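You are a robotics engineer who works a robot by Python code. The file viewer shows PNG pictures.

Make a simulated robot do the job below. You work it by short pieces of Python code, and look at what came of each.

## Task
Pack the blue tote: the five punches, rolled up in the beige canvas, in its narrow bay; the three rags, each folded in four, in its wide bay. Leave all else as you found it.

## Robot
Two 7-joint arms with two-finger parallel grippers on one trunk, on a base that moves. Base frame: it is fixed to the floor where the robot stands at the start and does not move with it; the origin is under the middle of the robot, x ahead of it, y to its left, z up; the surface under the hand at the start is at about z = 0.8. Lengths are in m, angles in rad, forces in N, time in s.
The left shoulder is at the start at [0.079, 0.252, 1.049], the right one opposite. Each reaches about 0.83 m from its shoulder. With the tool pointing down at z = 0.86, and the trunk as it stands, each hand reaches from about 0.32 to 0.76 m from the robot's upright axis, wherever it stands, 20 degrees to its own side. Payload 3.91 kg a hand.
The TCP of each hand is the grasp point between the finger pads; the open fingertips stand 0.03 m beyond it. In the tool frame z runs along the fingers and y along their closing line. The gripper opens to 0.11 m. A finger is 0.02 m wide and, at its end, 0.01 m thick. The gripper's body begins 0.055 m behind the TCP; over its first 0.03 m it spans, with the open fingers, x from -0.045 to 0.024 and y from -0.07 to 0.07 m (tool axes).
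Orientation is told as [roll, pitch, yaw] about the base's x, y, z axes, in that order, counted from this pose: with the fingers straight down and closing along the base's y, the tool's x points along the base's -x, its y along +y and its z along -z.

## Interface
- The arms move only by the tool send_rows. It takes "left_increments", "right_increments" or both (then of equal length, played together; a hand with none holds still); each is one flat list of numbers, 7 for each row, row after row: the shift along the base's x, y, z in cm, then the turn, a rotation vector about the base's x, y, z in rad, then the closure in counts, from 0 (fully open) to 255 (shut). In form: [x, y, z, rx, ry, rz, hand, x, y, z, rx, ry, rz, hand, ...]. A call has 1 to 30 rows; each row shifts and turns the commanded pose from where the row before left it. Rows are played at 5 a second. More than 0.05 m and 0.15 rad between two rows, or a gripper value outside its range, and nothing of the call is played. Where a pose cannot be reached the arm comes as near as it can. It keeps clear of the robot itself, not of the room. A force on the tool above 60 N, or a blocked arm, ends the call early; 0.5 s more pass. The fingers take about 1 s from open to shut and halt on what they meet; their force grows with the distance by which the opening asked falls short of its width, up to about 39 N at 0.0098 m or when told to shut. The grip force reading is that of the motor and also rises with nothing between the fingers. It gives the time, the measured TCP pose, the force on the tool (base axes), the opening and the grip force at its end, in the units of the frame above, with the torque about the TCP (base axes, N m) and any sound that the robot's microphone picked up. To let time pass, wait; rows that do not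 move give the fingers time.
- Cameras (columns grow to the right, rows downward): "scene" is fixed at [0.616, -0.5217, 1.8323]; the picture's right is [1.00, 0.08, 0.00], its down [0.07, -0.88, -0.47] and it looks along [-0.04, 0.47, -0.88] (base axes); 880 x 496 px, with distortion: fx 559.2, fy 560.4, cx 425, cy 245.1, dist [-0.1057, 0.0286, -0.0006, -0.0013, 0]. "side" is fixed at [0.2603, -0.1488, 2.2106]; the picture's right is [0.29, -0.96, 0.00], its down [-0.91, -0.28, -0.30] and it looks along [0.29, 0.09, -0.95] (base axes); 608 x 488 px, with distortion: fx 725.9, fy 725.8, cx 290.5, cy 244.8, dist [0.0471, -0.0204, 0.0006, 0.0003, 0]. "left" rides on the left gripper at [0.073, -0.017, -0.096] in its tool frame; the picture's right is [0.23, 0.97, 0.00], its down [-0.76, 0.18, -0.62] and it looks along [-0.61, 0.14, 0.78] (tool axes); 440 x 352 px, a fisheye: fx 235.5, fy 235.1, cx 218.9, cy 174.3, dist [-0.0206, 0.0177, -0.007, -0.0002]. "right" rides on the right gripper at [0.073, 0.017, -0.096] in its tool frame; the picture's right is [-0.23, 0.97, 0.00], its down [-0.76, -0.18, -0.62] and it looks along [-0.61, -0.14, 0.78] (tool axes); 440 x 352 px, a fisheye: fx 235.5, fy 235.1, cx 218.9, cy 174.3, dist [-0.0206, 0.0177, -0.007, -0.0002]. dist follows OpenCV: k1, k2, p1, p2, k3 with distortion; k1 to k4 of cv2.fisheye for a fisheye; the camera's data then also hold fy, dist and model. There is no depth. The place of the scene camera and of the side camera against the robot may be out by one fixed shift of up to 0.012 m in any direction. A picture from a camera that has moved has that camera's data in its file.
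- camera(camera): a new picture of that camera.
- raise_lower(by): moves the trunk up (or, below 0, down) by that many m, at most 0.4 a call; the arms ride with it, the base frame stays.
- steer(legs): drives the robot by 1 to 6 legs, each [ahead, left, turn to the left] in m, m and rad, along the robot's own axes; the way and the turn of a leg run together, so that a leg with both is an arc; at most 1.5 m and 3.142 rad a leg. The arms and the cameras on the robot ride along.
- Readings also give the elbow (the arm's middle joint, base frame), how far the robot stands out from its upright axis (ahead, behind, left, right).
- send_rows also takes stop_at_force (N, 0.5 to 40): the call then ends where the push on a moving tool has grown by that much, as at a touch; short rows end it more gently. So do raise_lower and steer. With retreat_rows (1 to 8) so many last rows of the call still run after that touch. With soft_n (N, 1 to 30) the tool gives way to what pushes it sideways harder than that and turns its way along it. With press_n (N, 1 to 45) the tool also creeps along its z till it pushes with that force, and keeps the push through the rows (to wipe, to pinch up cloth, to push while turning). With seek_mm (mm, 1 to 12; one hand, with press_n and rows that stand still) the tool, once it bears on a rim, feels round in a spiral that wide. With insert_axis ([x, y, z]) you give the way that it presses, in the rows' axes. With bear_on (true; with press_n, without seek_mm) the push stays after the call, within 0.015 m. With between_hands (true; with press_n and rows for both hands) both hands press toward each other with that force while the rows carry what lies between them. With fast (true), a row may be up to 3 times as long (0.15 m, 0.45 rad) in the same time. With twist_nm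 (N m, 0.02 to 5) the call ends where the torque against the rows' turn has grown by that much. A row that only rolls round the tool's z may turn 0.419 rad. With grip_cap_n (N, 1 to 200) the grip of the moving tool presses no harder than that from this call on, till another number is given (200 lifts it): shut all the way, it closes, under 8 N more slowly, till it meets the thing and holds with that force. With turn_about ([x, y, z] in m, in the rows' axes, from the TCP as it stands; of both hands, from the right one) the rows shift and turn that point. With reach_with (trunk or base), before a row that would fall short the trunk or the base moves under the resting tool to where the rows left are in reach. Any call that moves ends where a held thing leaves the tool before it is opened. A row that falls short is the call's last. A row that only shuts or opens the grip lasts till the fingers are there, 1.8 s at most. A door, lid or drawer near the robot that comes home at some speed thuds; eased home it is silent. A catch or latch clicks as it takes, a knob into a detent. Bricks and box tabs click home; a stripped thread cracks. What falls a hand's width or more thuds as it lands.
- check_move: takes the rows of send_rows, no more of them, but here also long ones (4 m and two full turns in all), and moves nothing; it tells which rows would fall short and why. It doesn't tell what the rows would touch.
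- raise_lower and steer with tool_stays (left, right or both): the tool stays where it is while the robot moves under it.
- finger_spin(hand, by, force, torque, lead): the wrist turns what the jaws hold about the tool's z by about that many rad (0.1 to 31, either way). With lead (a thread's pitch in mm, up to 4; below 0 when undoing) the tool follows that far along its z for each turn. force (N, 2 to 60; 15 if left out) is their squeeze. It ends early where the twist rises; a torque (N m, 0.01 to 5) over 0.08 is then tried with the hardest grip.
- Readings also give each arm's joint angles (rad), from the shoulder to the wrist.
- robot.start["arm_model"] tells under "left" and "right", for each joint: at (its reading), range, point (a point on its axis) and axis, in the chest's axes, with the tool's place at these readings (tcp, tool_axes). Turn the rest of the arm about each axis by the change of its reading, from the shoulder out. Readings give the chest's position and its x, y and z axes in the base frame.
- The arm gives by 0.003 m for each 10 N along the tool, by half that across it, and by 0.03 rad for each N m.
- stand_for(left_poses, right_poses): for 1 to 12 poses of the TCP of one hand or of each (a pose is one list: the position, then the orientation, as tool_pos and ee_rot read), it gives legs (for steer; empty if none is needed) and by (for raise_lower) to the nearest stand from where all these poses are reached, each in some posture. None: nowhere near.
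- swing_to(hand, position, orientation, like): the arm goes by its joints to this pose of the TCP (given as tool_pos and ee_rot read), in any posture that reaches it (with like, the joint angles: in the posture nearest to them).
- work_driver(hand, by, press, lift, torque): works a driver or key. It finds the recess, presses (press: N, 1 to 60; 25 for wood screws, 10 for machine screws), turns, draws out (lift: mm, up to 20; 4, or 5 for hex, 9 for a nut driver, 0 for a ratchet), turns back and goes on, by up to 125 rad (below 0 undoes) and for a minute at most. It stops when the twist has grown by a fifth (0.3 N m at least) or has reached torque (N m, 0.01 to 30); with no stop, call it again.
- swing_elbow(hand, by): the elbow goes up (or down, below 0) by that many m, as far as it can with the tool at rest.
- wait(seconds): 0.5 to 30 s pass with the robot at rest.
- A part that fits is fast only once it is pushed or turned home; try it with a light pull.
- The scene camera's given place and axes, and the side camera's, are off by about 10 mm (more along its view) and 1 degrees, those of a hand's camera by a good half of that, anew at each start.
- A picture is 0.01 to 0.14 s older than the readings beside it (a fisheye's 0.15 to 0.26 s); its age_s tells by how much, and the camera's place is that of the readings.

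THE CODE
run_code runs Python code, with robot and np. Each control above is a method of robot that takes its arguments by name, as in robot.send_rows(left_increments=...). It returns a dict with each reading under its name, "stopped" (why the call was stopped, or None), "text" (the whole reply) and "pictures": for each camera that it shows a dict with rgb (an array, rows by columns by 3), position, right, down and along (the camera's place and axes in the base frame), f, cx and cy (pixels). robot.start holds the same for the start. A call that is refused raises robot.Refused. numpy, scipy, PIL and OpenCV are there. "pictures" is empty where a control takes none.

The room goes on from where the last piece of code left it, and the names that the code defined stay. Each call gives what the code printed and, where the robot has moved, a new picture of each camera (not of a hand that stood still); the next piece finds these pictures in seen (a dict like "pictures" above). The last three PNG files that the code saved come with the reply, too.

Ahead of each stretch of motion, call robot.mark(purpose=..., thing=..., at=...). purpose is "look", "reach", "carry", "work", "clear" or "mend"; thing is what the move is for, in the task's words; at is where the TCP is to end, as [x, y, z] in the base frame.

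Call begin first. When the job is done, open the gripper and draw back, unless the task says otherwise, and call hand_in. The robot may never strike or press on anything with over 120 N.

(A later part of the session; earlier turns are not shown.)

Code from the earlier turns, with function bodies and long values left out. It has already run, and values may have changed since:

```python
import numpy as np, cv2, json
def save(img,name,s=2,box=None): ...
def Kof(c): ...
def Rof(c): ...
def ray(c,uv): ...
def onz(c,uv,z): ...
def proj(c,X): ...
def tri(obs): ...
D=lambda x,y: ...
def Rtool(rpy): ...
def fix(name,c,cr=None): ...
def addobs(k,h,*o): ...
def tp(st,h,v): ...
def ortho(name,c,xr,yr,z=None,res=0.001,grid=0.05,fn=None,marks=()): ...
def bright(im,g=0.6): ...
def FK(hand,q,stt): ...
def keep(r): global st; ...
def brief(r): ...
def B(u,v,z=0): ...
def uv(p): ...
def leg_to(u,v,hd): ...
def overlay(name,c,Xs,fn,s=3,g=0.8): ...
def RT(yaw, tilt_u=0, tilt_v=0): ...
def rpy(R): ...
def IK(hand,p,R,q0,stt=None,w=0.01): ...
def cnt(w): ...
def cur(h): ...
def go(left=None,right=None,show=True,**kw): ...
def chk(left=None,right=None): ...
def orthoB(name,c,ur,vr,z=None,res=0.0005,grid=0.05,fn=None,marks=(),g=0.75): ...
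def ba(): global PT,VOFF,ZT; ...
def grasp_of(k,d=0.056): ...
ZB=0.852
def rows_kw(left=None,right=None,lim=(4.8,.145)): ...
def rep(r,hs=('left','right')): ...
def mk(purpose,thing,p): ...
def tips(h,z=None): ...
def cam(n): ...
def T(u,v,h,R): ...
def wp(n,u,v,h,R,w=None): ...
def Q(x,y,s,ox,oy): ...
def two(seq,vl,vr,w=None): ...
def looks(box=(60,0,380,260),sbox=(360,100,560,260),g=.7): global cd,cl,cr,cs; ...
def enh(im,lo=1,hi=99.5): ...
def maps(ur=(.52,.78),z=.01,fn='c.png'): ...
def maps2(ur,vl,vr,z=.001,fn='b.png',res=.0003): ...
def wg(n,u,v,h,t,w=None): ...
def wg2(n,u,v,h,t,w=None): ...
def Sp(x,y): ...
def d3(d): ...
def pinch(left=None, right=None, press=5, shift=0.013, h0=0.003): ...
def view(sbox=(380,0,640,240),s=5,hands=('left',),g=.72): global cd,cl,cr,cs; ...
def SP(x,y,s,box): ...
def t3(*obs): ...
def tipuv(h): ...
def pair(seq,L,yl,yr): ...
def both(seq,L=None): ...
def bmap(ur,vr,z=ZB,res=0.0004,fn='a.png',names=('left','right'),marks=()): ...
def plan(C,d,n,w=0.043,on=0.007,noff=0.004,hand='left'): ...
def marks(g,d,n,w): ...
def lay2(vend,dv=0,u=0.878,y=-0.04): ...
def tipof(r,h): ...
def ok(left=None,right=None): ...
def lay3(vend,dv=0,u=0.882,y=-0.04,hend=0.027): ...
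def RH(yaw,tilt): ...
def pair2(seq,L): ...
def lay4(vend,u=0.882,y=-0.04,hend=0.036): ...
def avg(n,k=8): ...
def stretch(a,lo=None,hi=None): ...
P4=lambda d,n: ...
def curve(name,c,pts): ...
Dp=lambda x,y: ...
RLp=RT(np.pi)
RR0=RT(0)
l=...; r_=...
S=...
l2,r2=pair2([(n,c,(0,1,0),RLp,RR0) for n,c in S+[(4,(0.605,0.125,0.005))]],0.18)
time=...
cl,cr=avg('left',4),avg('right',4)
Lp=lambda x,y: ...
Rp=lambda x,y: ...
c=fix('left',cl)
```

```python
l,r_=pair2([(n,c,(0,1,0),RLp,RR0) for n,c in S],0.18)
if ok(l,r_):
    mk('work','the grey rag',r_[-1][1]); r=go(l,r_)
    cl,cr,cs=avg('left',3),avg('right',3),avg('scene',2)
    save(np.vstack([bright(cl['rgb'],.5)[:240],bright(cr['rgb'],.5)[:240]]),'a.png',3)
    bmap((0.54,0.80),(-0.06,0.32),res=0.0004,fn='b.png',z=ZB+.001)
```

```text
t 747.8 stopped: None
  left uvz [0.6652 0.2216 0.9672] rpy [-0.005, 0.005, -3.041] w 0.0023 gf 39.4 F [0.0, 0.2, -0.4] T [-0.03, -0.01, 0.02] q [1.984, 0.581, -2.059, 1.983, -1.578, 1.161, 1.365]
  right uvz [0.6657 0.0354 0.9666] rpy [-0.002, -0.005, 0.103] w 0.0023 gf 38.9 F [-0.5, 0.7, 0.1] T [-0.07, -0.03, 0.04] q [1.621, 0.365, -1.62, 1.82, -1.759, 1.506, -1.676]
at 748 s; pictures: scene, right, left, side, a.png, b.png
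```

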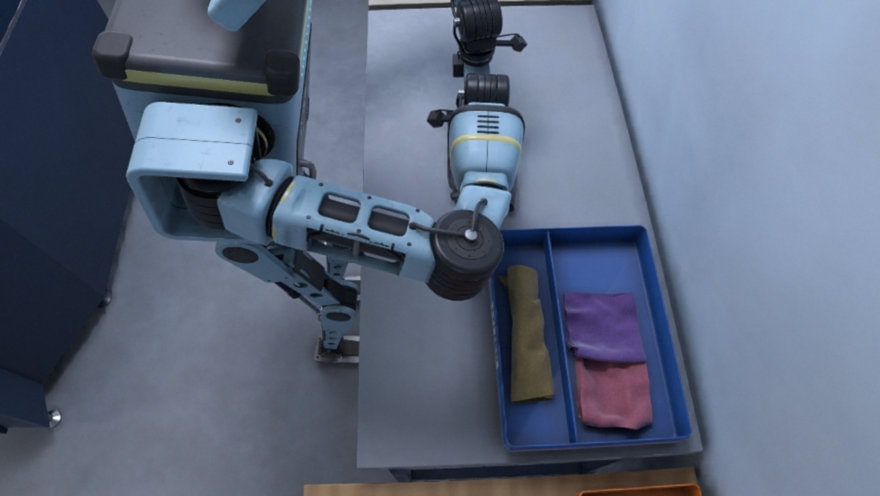

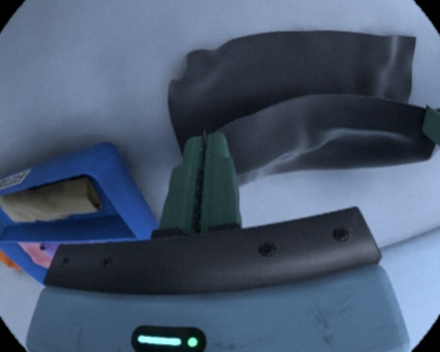

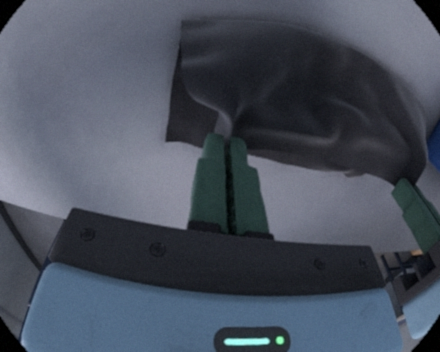

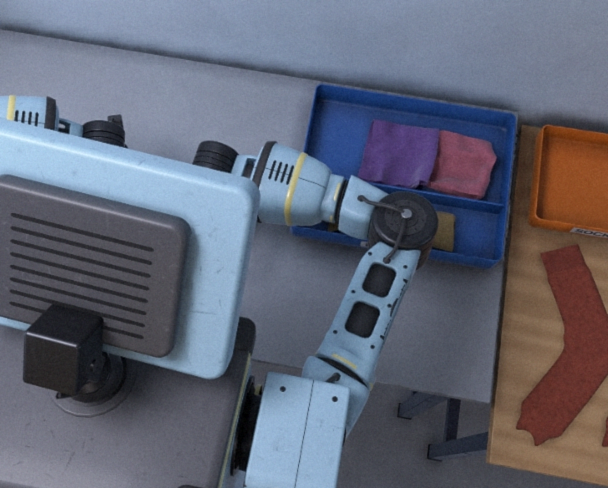

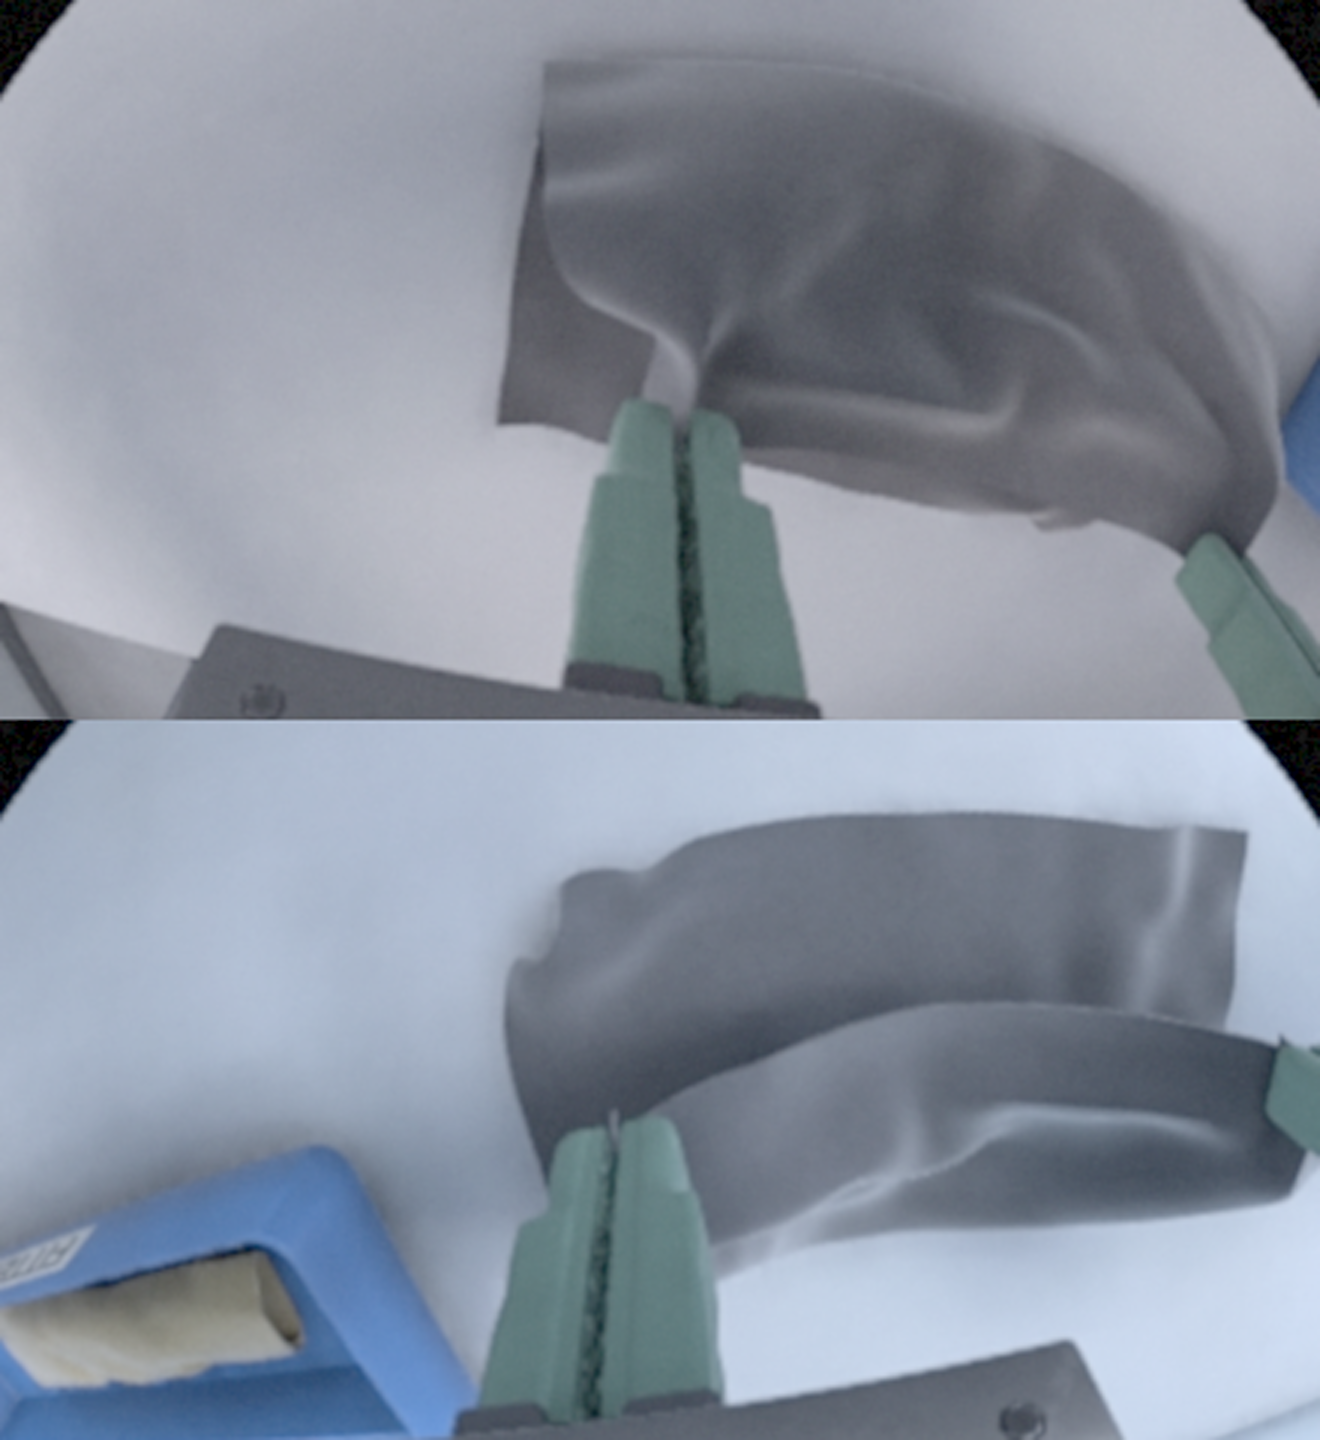

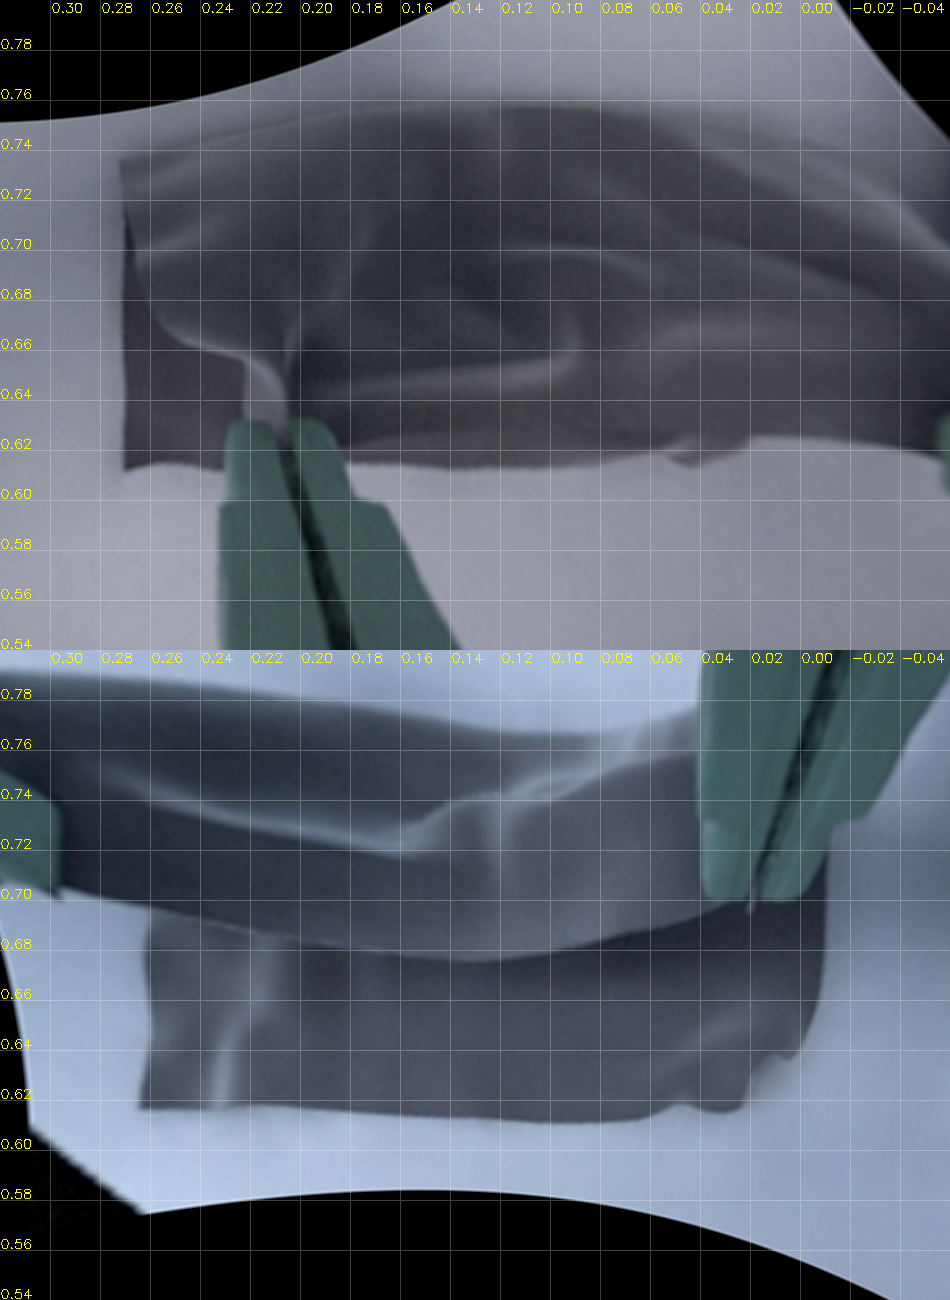

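```python
cl,cr=avg('left',6),avg('right',6)
save(bright(cr['rgb'],.45),'a.png',10,box=(150,20,270,130))
save(bright(cl['rgb'],.45),'b.png',10,box=(310,130,420,210))
bmap((0.58,0.70),(-0.04,0.10),res=0.00015,fn='c.png',names=('right',),z=ZB+.002)
```

```text
at 748 s; pictures: a.png, b.png, c.png
```

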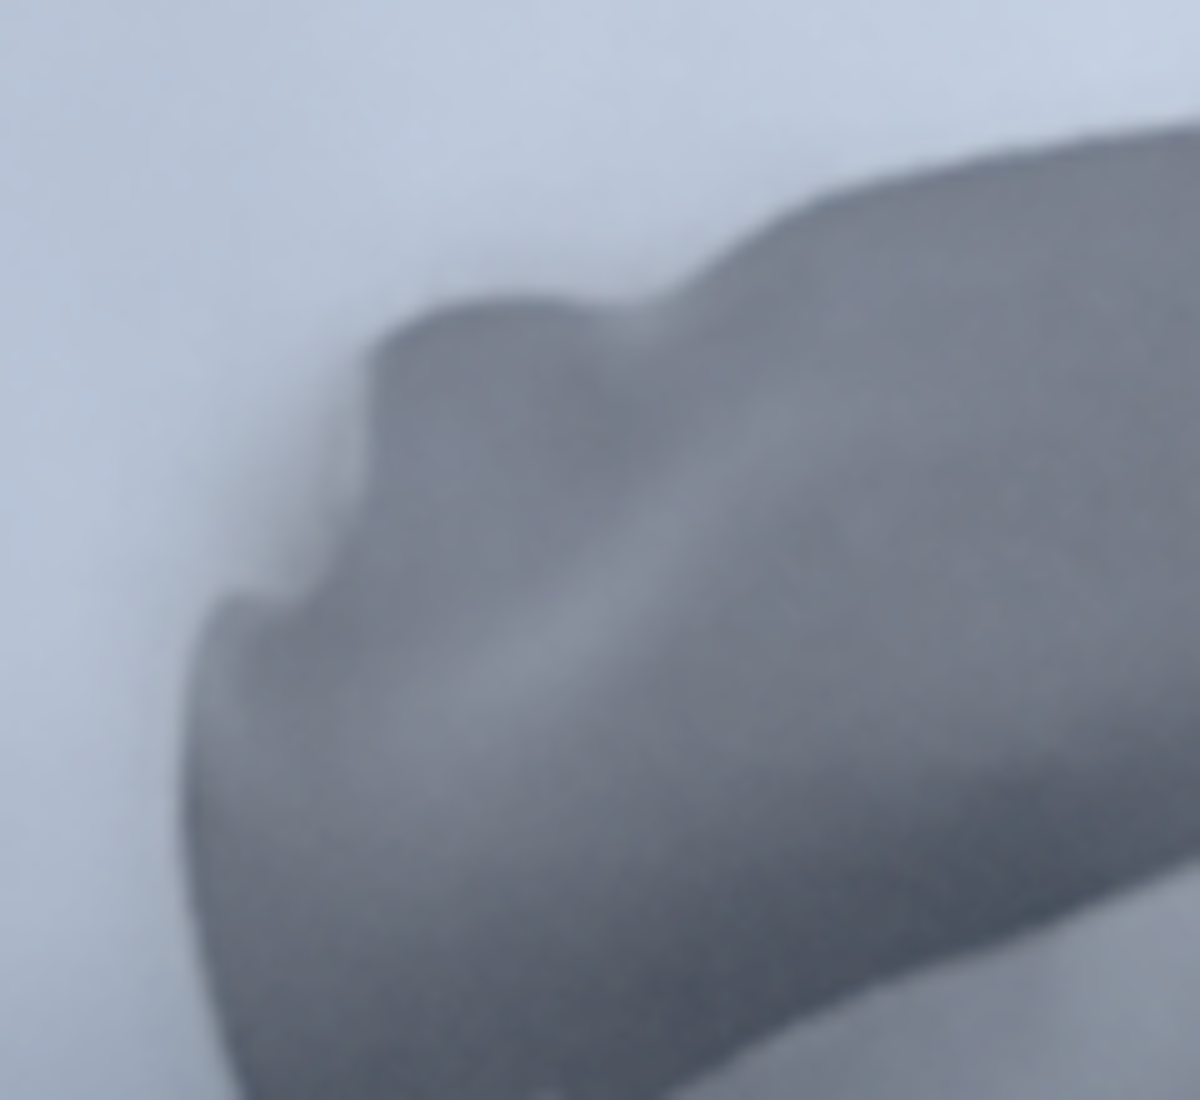

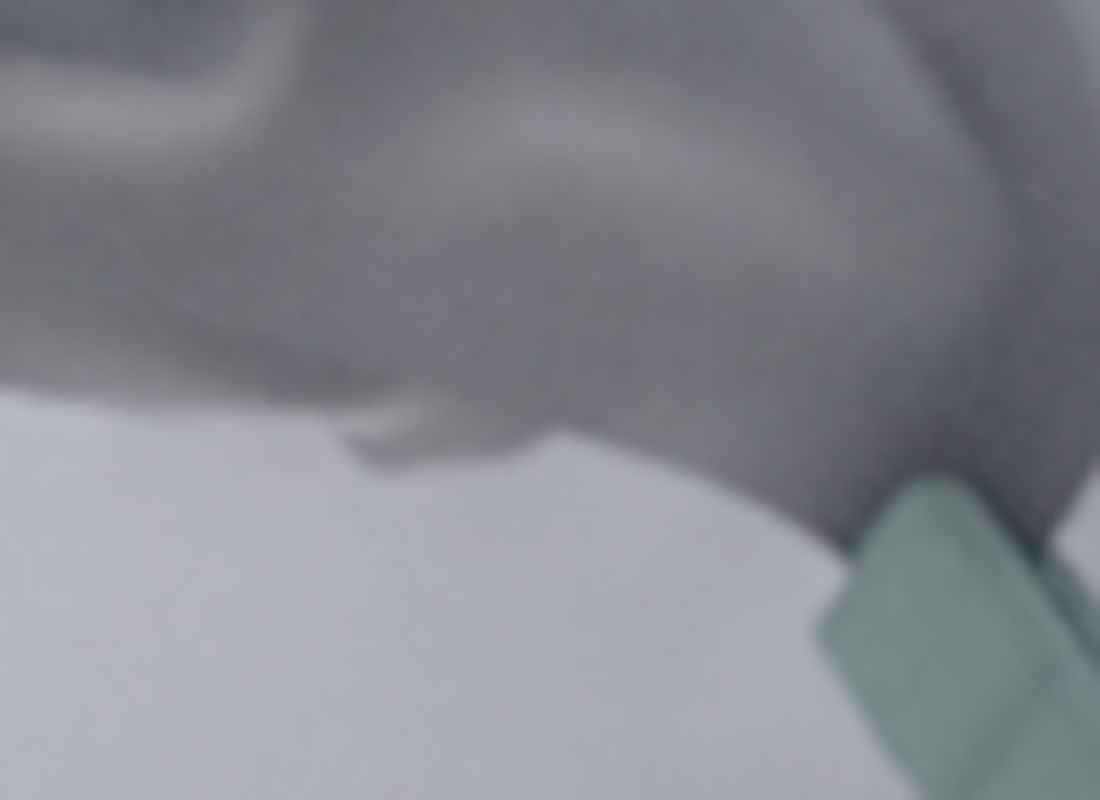

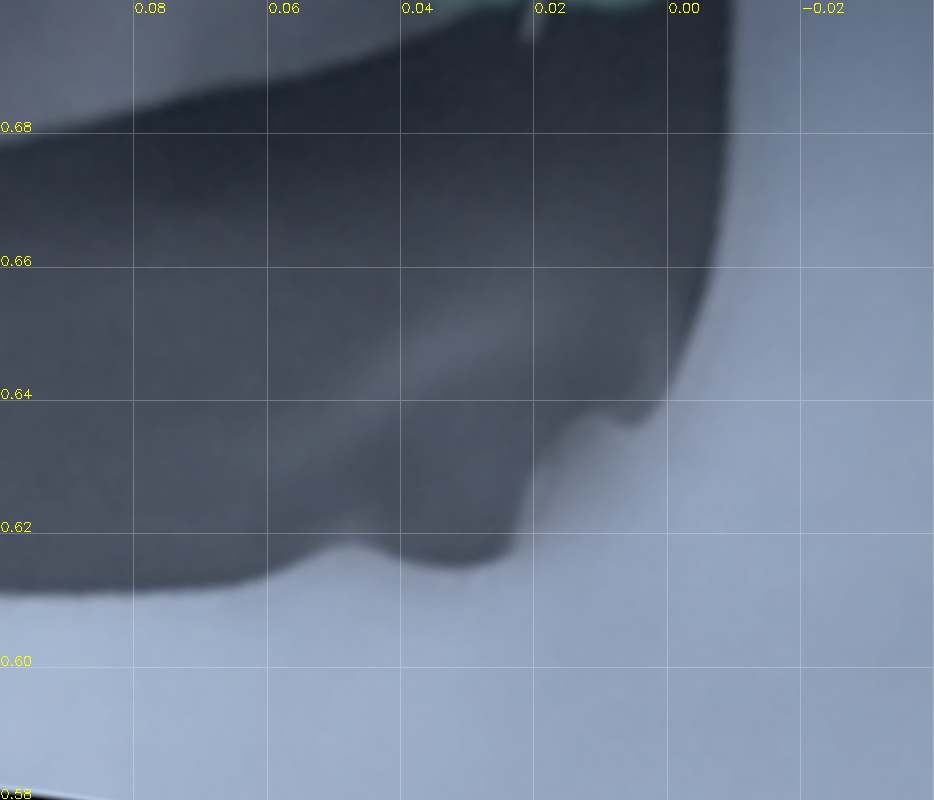

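```python
yb=-0.008; Rb=RT(yb); RbL=RT(np.pi+yb); eb=np.array([-np.sin(yb),np.cos(yb)])
pl=np.array([0.618,0.2255]);pr=np.array([0.616,0.0345])
l=[wp(3,0.632,0.2245,0.048,RbL),wp(4,*pl,0.004,RbL)]; r_=[wp(3,0.631,0.0345,0.048,Rb),wp(4,*pr,0.0045,Rb)]
l2=[wp(4,*(pl+eb*.018),0.003,RbL,0.04),wp(1,*(pl+eb*.019),0.006,RbL,0.042),wp(4,*(pl+eb*.02),0.085,RbL,0.05)]
r2=[wp(4,*(pr-eb*.018),0.004,Rb,0.04),wp(1,*(pr-eb*.019),0.007,Rb,0.042),wp(4,*(pr-eb*.02),0.085,Rb,0.05)]
if ok(l+l2,r_+r2):
    mk('work','the grey rag',T(*pr,0.004,Rb)); r=go(l,r_)
    c0l,c0r=cam('left'),cam('right')
    mk('clear','the grey rag',r2[-1][1]); r=go(l2,r2)
    cl,cr,cs=avg('left',3),avg('right',3),avg('scene',2)
    save(np.vstack([np.hstack([bright(c0l['rgb'],.5)[:240],bright(c0r['rgb'],.5)[:240]]),np.hstack([bright(cl['rgb'],.5)[:240],bright(cr['rgb'],.5)[:240]])]),'a.png',2)
    bmap((0.56,0.80),(-0.06,0.32),res=0.0004,fn='b.png',z=ZB+.004)
```

```text
t 749.7 stopped: None
  left uvz [0.6177 0.2261 0.8861] rpy [0.002, -0.002, -3.049] w 0.0023 gf 39.1 F [0.1, 0.2, -0.1] T [-0.05, 0.02, 0.03] q [1.84, 0.574, -2.162, 2.058, -1.824, 1.052, 1.531]
  right uvz [0.6159 0.0346 0.8875] rpy [0.007, 0.0, 0.087] w 0.0023 gf 38.7 F [-0.1, 0.1, 0.6] T [0.03, 0.01, 0.06] q [1.484, 0.374, -1.728, 1.904, -1.937, 1.412, -1.546]
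t 752.1 stopped: None
  left uvz [0.6185 0.245  0.967 ] rpy [-0.002, 0.002, -3.056] w 0.051 gf 0.0 F [-0.1, 0.2, -0.3] T [-0.01, -0.01, -0.01] q [2.019, 0.684, -2.105, 2.175, -1.651, 1.154, 1.447]
  right uvz [0.6157 0.0139 0.9667] rpy [-0.005, 0.002, 0.096] w 0.0504 gf 0.2 F [-0.4, 0.2, 0.2] T [-0.03, -0.02, 0.02] q [1.621, 0.447, -1.644, 2.035, -1.775, 1.515, -1.538]
at 752 s; pictures: scene, right, left, side, a.png, b.png
```

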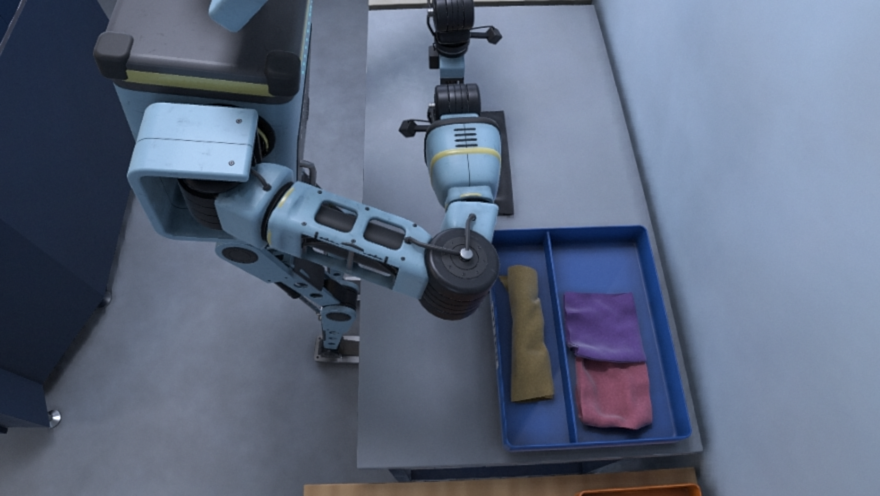

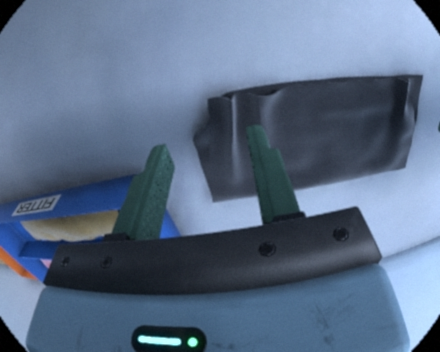

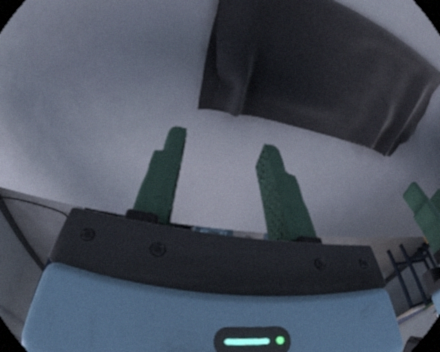

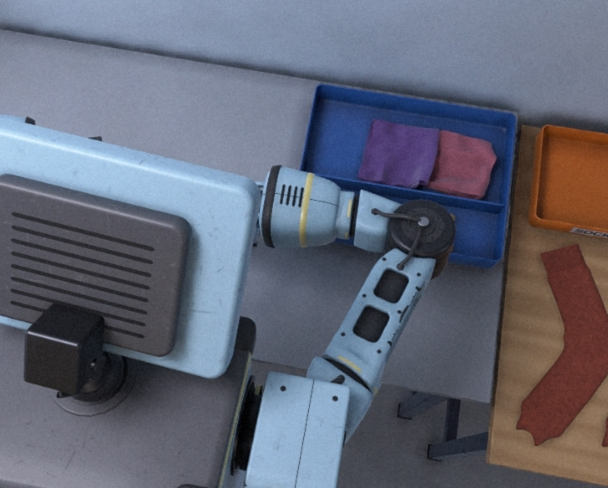

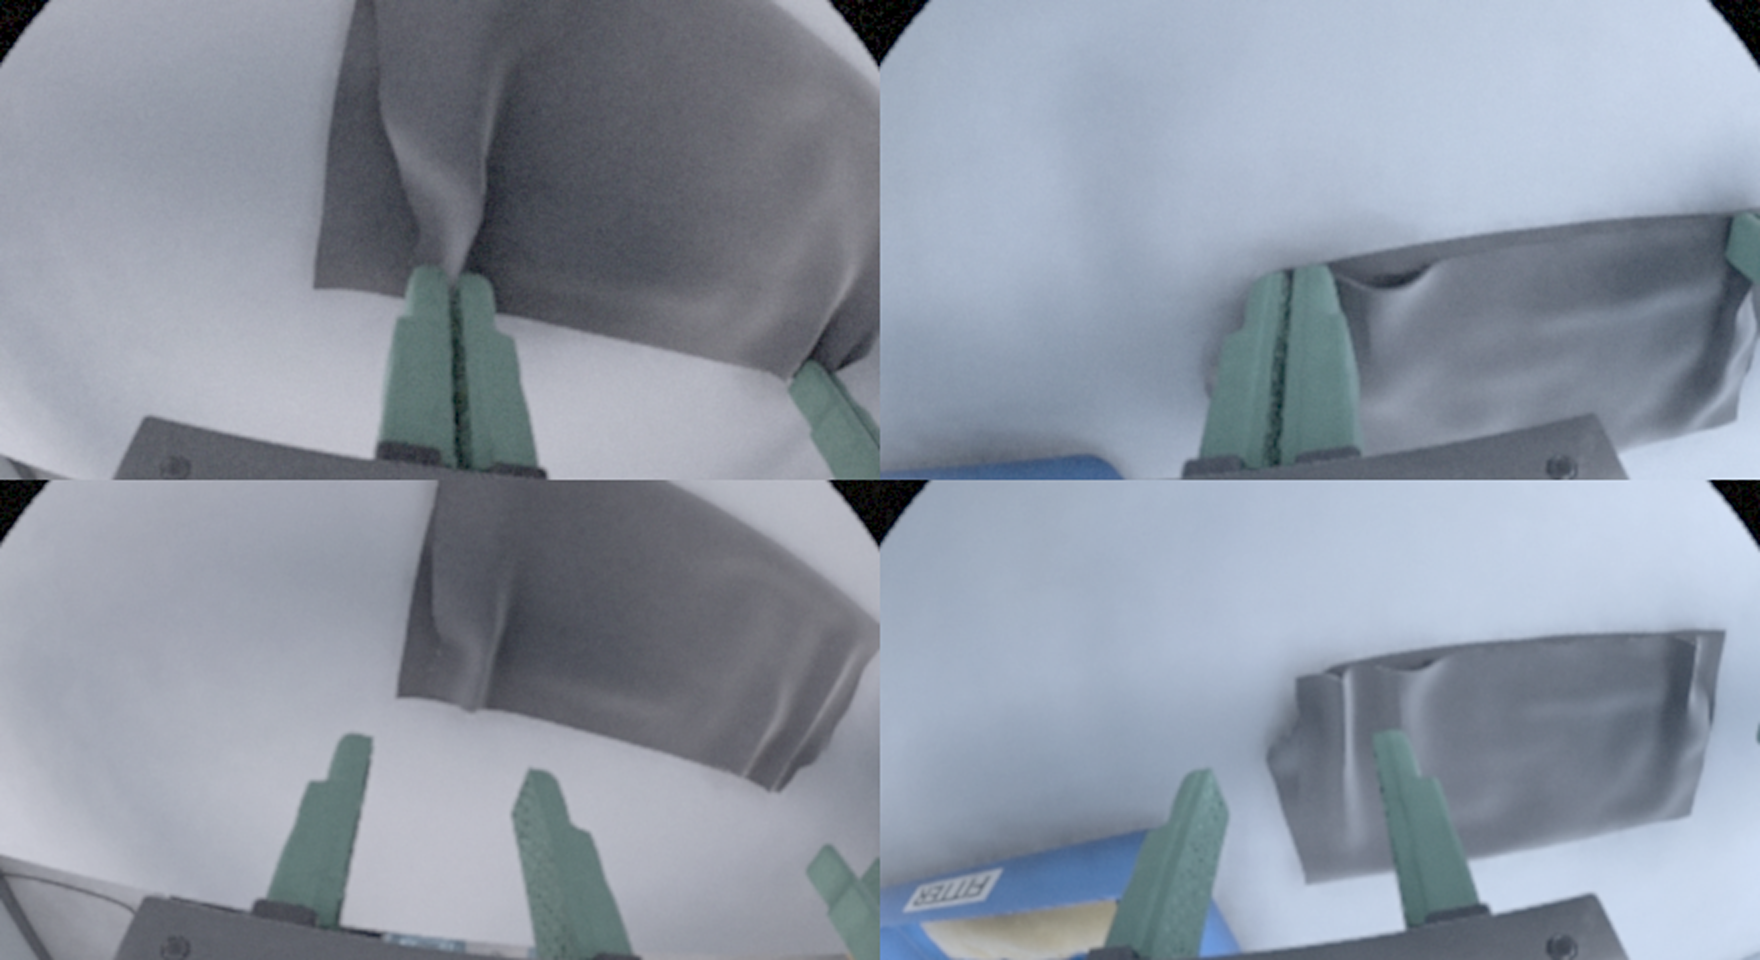

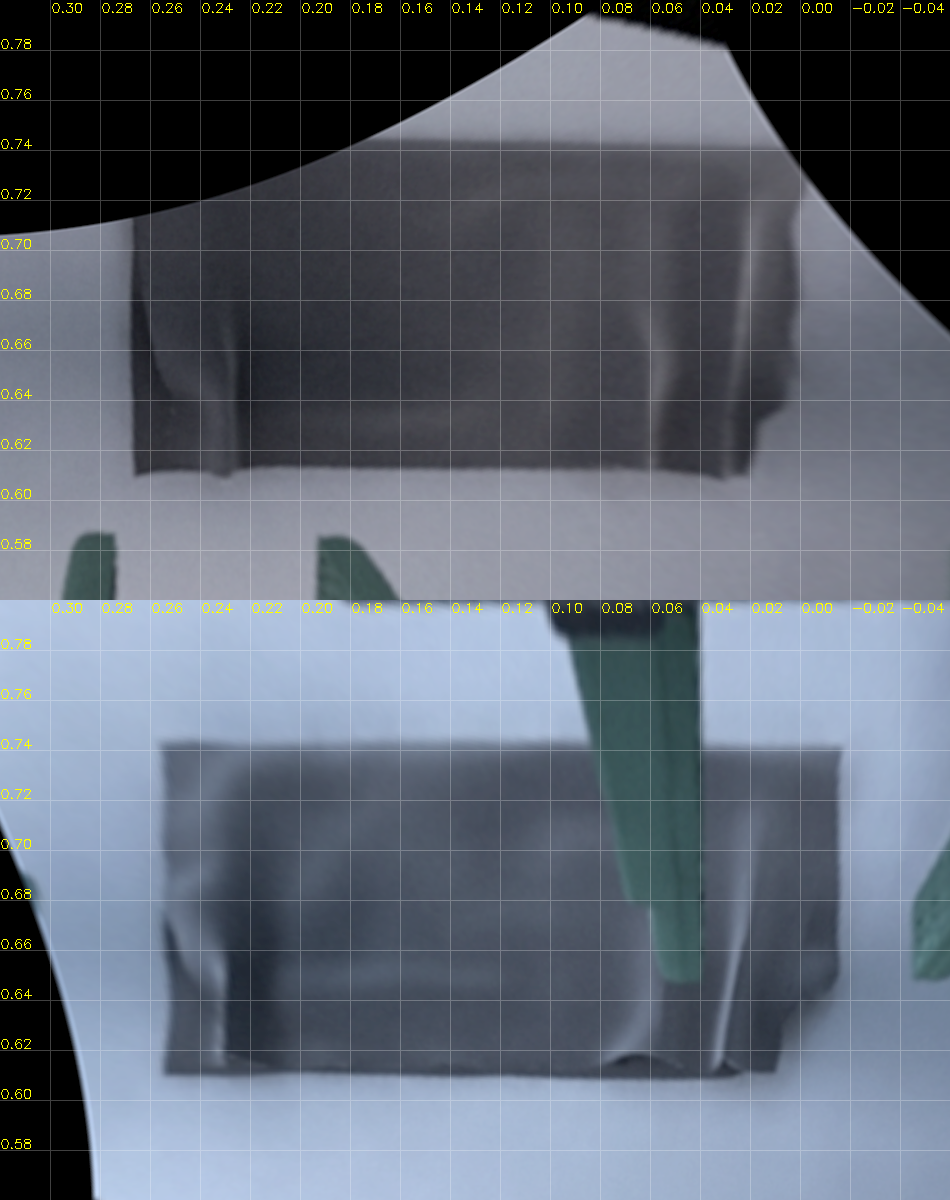

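```python
Rc=RT(-0.005); gc=np.array([0.6765,0.122]); W=0.066
l=[wp(9,0.66,0.44,0.13,RT(np.pi-0.1),0.05)]; r_=[wp(2,0.625,0.035,0.082,Rc,0.058),wp(5,*gc,0.035,Rc,W),wp(2,*gc,0.0045,Rc)]
if ok(l,r_):
    mk('reach','the grey rag',T(*gc,0.004,Rc))
    r=go(l,r_,show=False)
    r=go(right=[(3,None,None,None)],press_n=7.5)
    c0=cam('right')
    mk('work','the grey rag',T(*gc,0.002,Rc))
    r=go(right=[(4,None,None,0.0),(2,None,None,None)],press_n=7.5)
    cl,cr,cs=avg('left',2),avg('right',2),avg('scene',2)
    save(np.vstack([bright(c0['rgb'],.5)[:240],bright(cr['rgb'],.5)[:240]]),'a.png',3)
    save(bright(cl['rgb'],.5),'b.png',5,box=(220,20,440,220))
```

```text
t 755.3 stopped: None
  right uvz [0.677  0.1222 0.8837] rpy [0.0, 0.002, 0.089] w 0.0645 gf 0.2 F [-0.9, -0.6, 9.6] T [-0.12, -0.09, 0.02] q [1.499, 0.077, -1.703, 1.456, -1.848, 1.389, -1.705]
t 758.3 stopped: None
  right uvz [0.6768 0.1225 0.8839] rpy [0.005, -0.005, 0.096] w 0.0034 gf 38.9 F [-0.5, -0.1, 7.1] T [0.0, 0.01, 0.02] q [1.501, 0.082, -1.705, 1.468, -1.855, 1.382, -1.703]
at 758 s; pictures: scene, right, left, side, a.png, b.png
```

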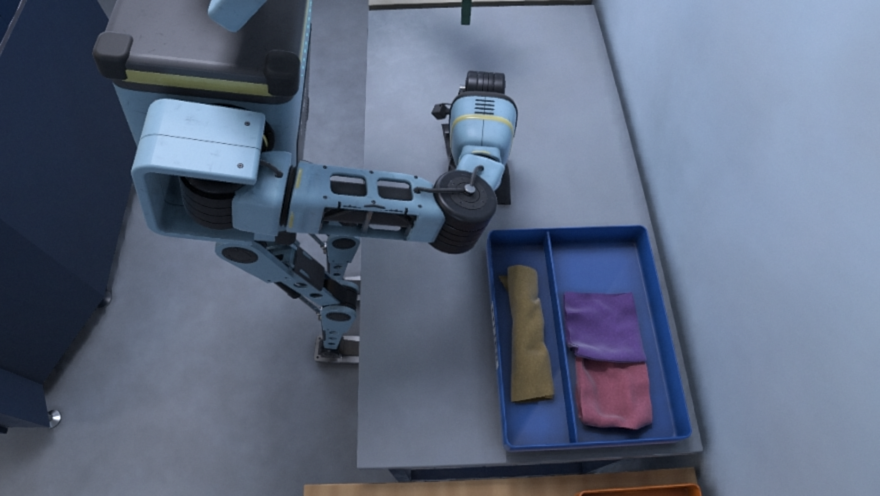

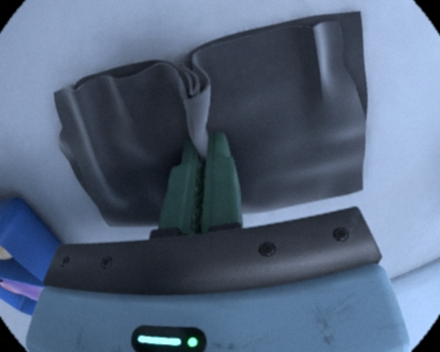

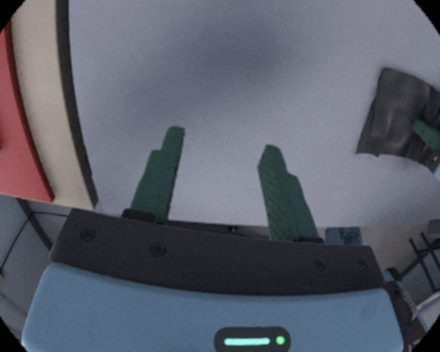

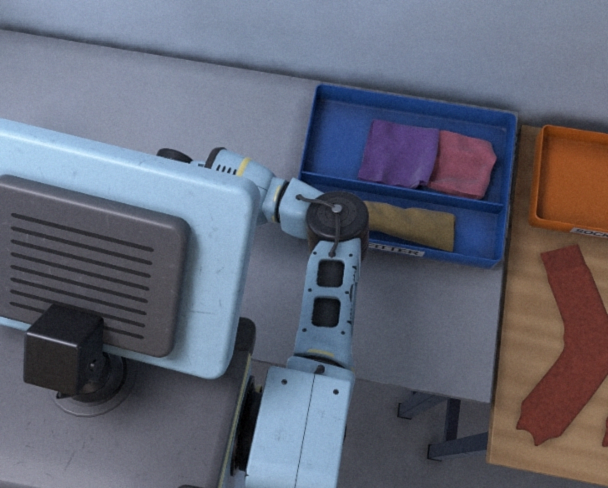

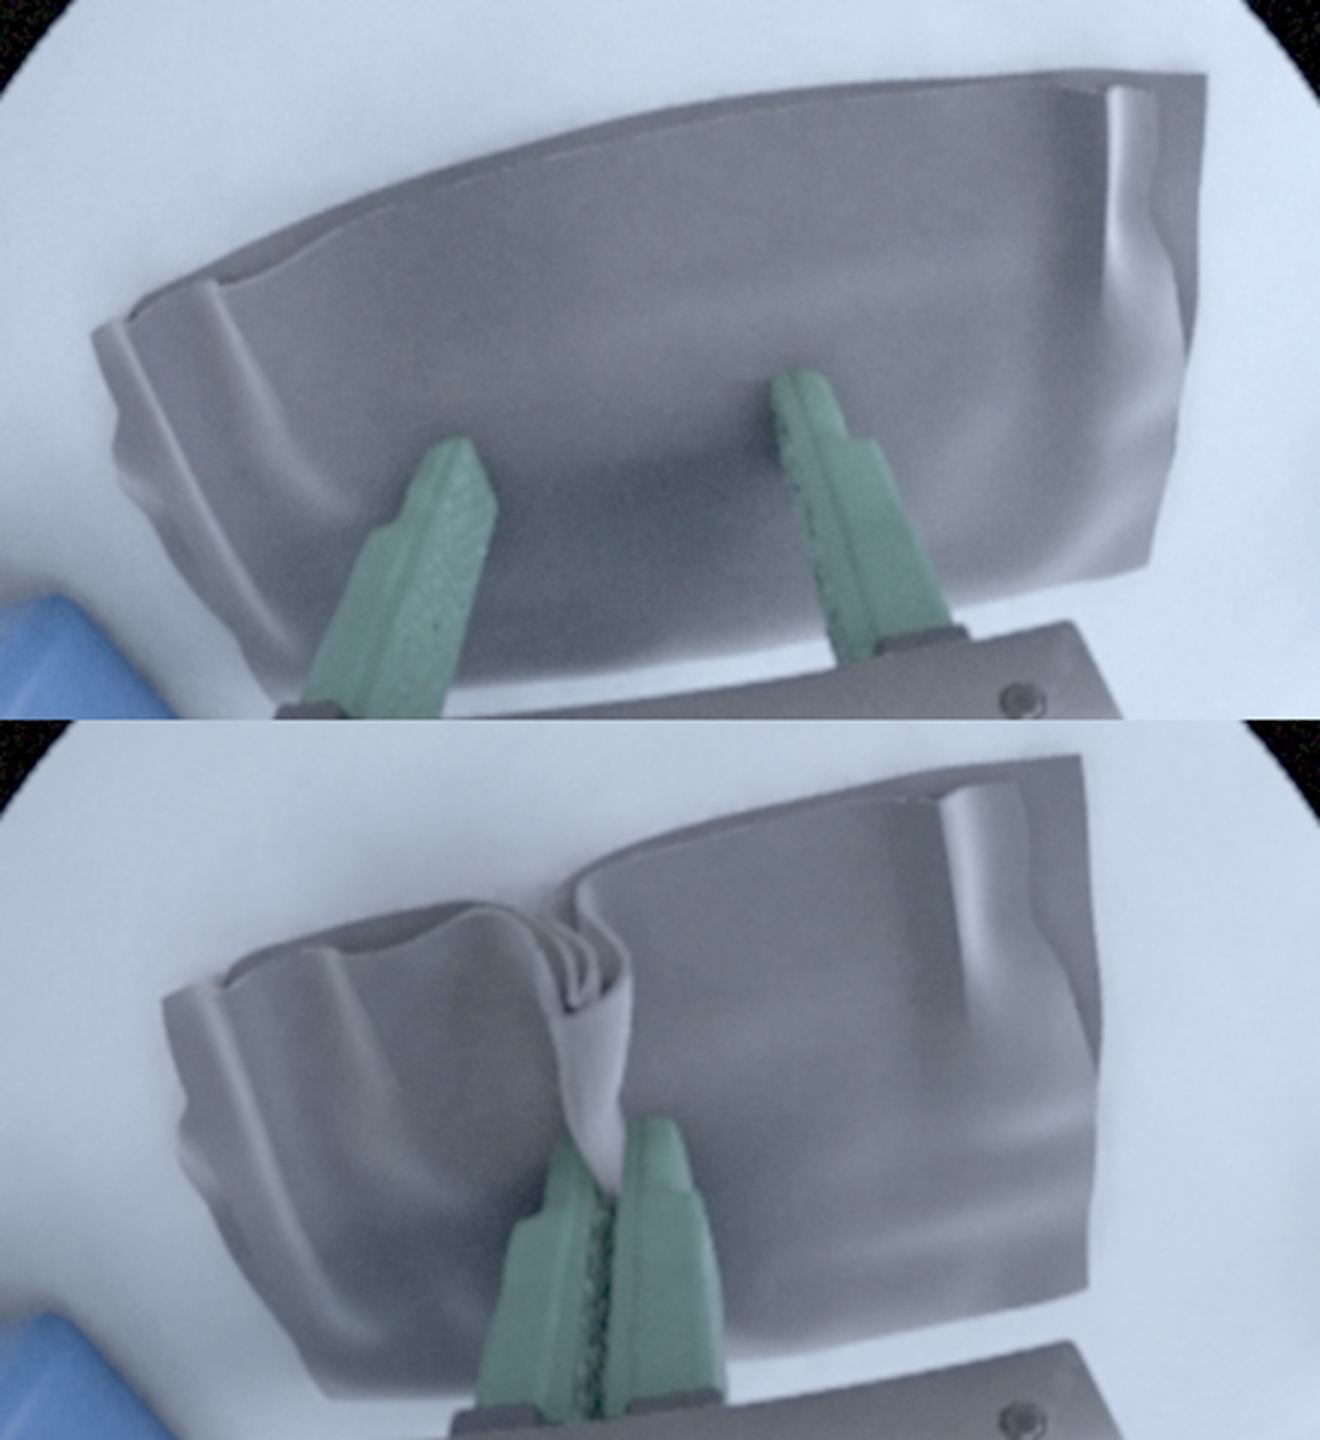

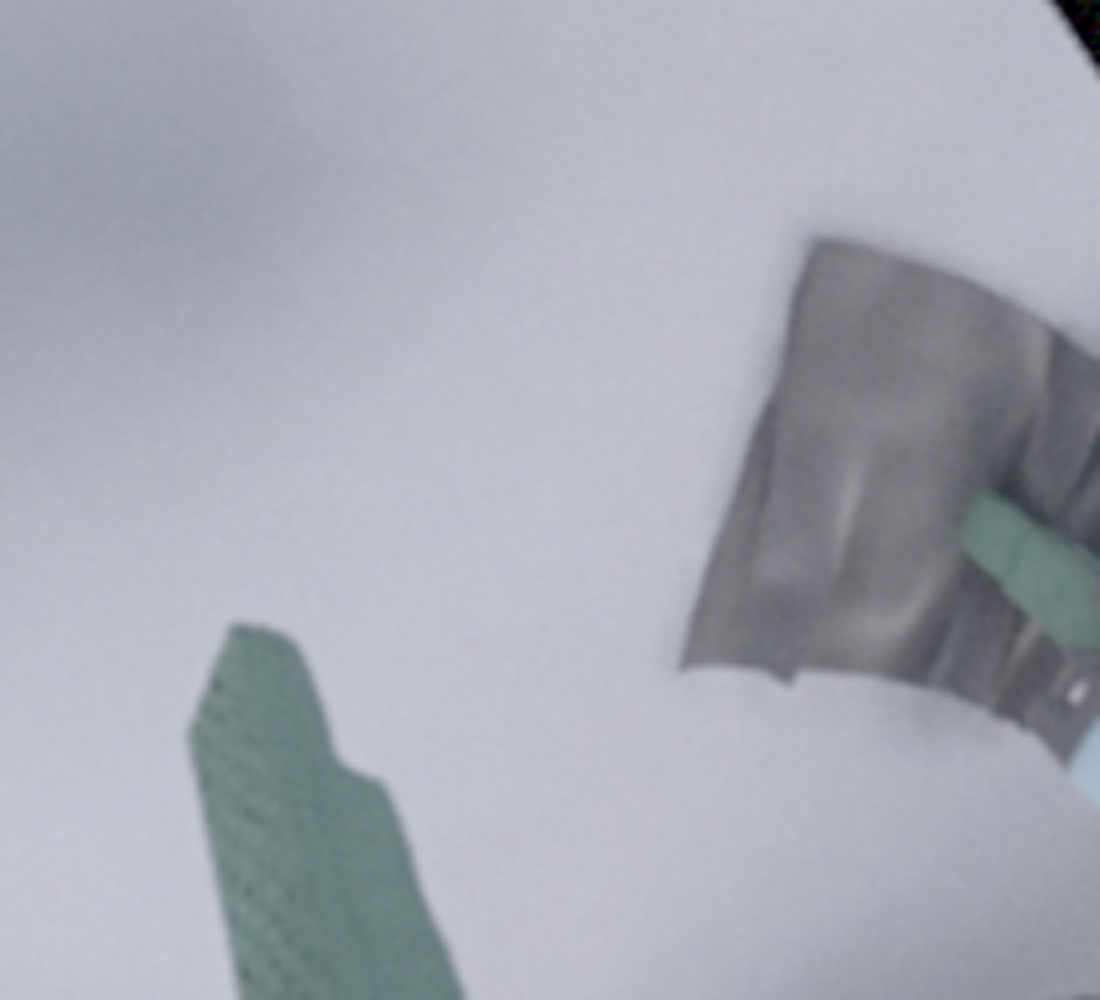

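```python
lift=[wp(4,*gc,0.075,Rc),wp(3,0.685,0.118,0.137,RT(-0.01)),wp(5,0.85,0.03,0.178,RT(-0.04))]
if ok(right=lift):
    mk('work','the grey rag',lift[-1][1]); r=go(right=lift)
    time.sleep(0.6)
    cl,cr,cs,cd=avg('left',2),avg('right',3),avg('scene',2),avg('side',2)
    save(bright(cr['rgb'],.5),'a.png',6,box=(110,40,330,220))
    save(bright(cs['rgb'],.55),'b.png',5,box=(480,60,700,300))
    save(bright(cd['rgb'],.55),'c.png',5,box=(170,50,400,230))
```

```text
t 761.4 stopped: None
  right uvz [0.8495 0.0292 1.0565] rpy [0.0, 0.006, 0.06] w 0.0031 gf 39.1 F [-1.0, 0.5, -0.1] T [-0.06, -0.1, 0.05] q [1.782, 0.098, -1.508, 0.93, -1.614, 1.616, -2.267]
at 763 s; pictures: scene, right, side, a.png, b.png, c.png
```

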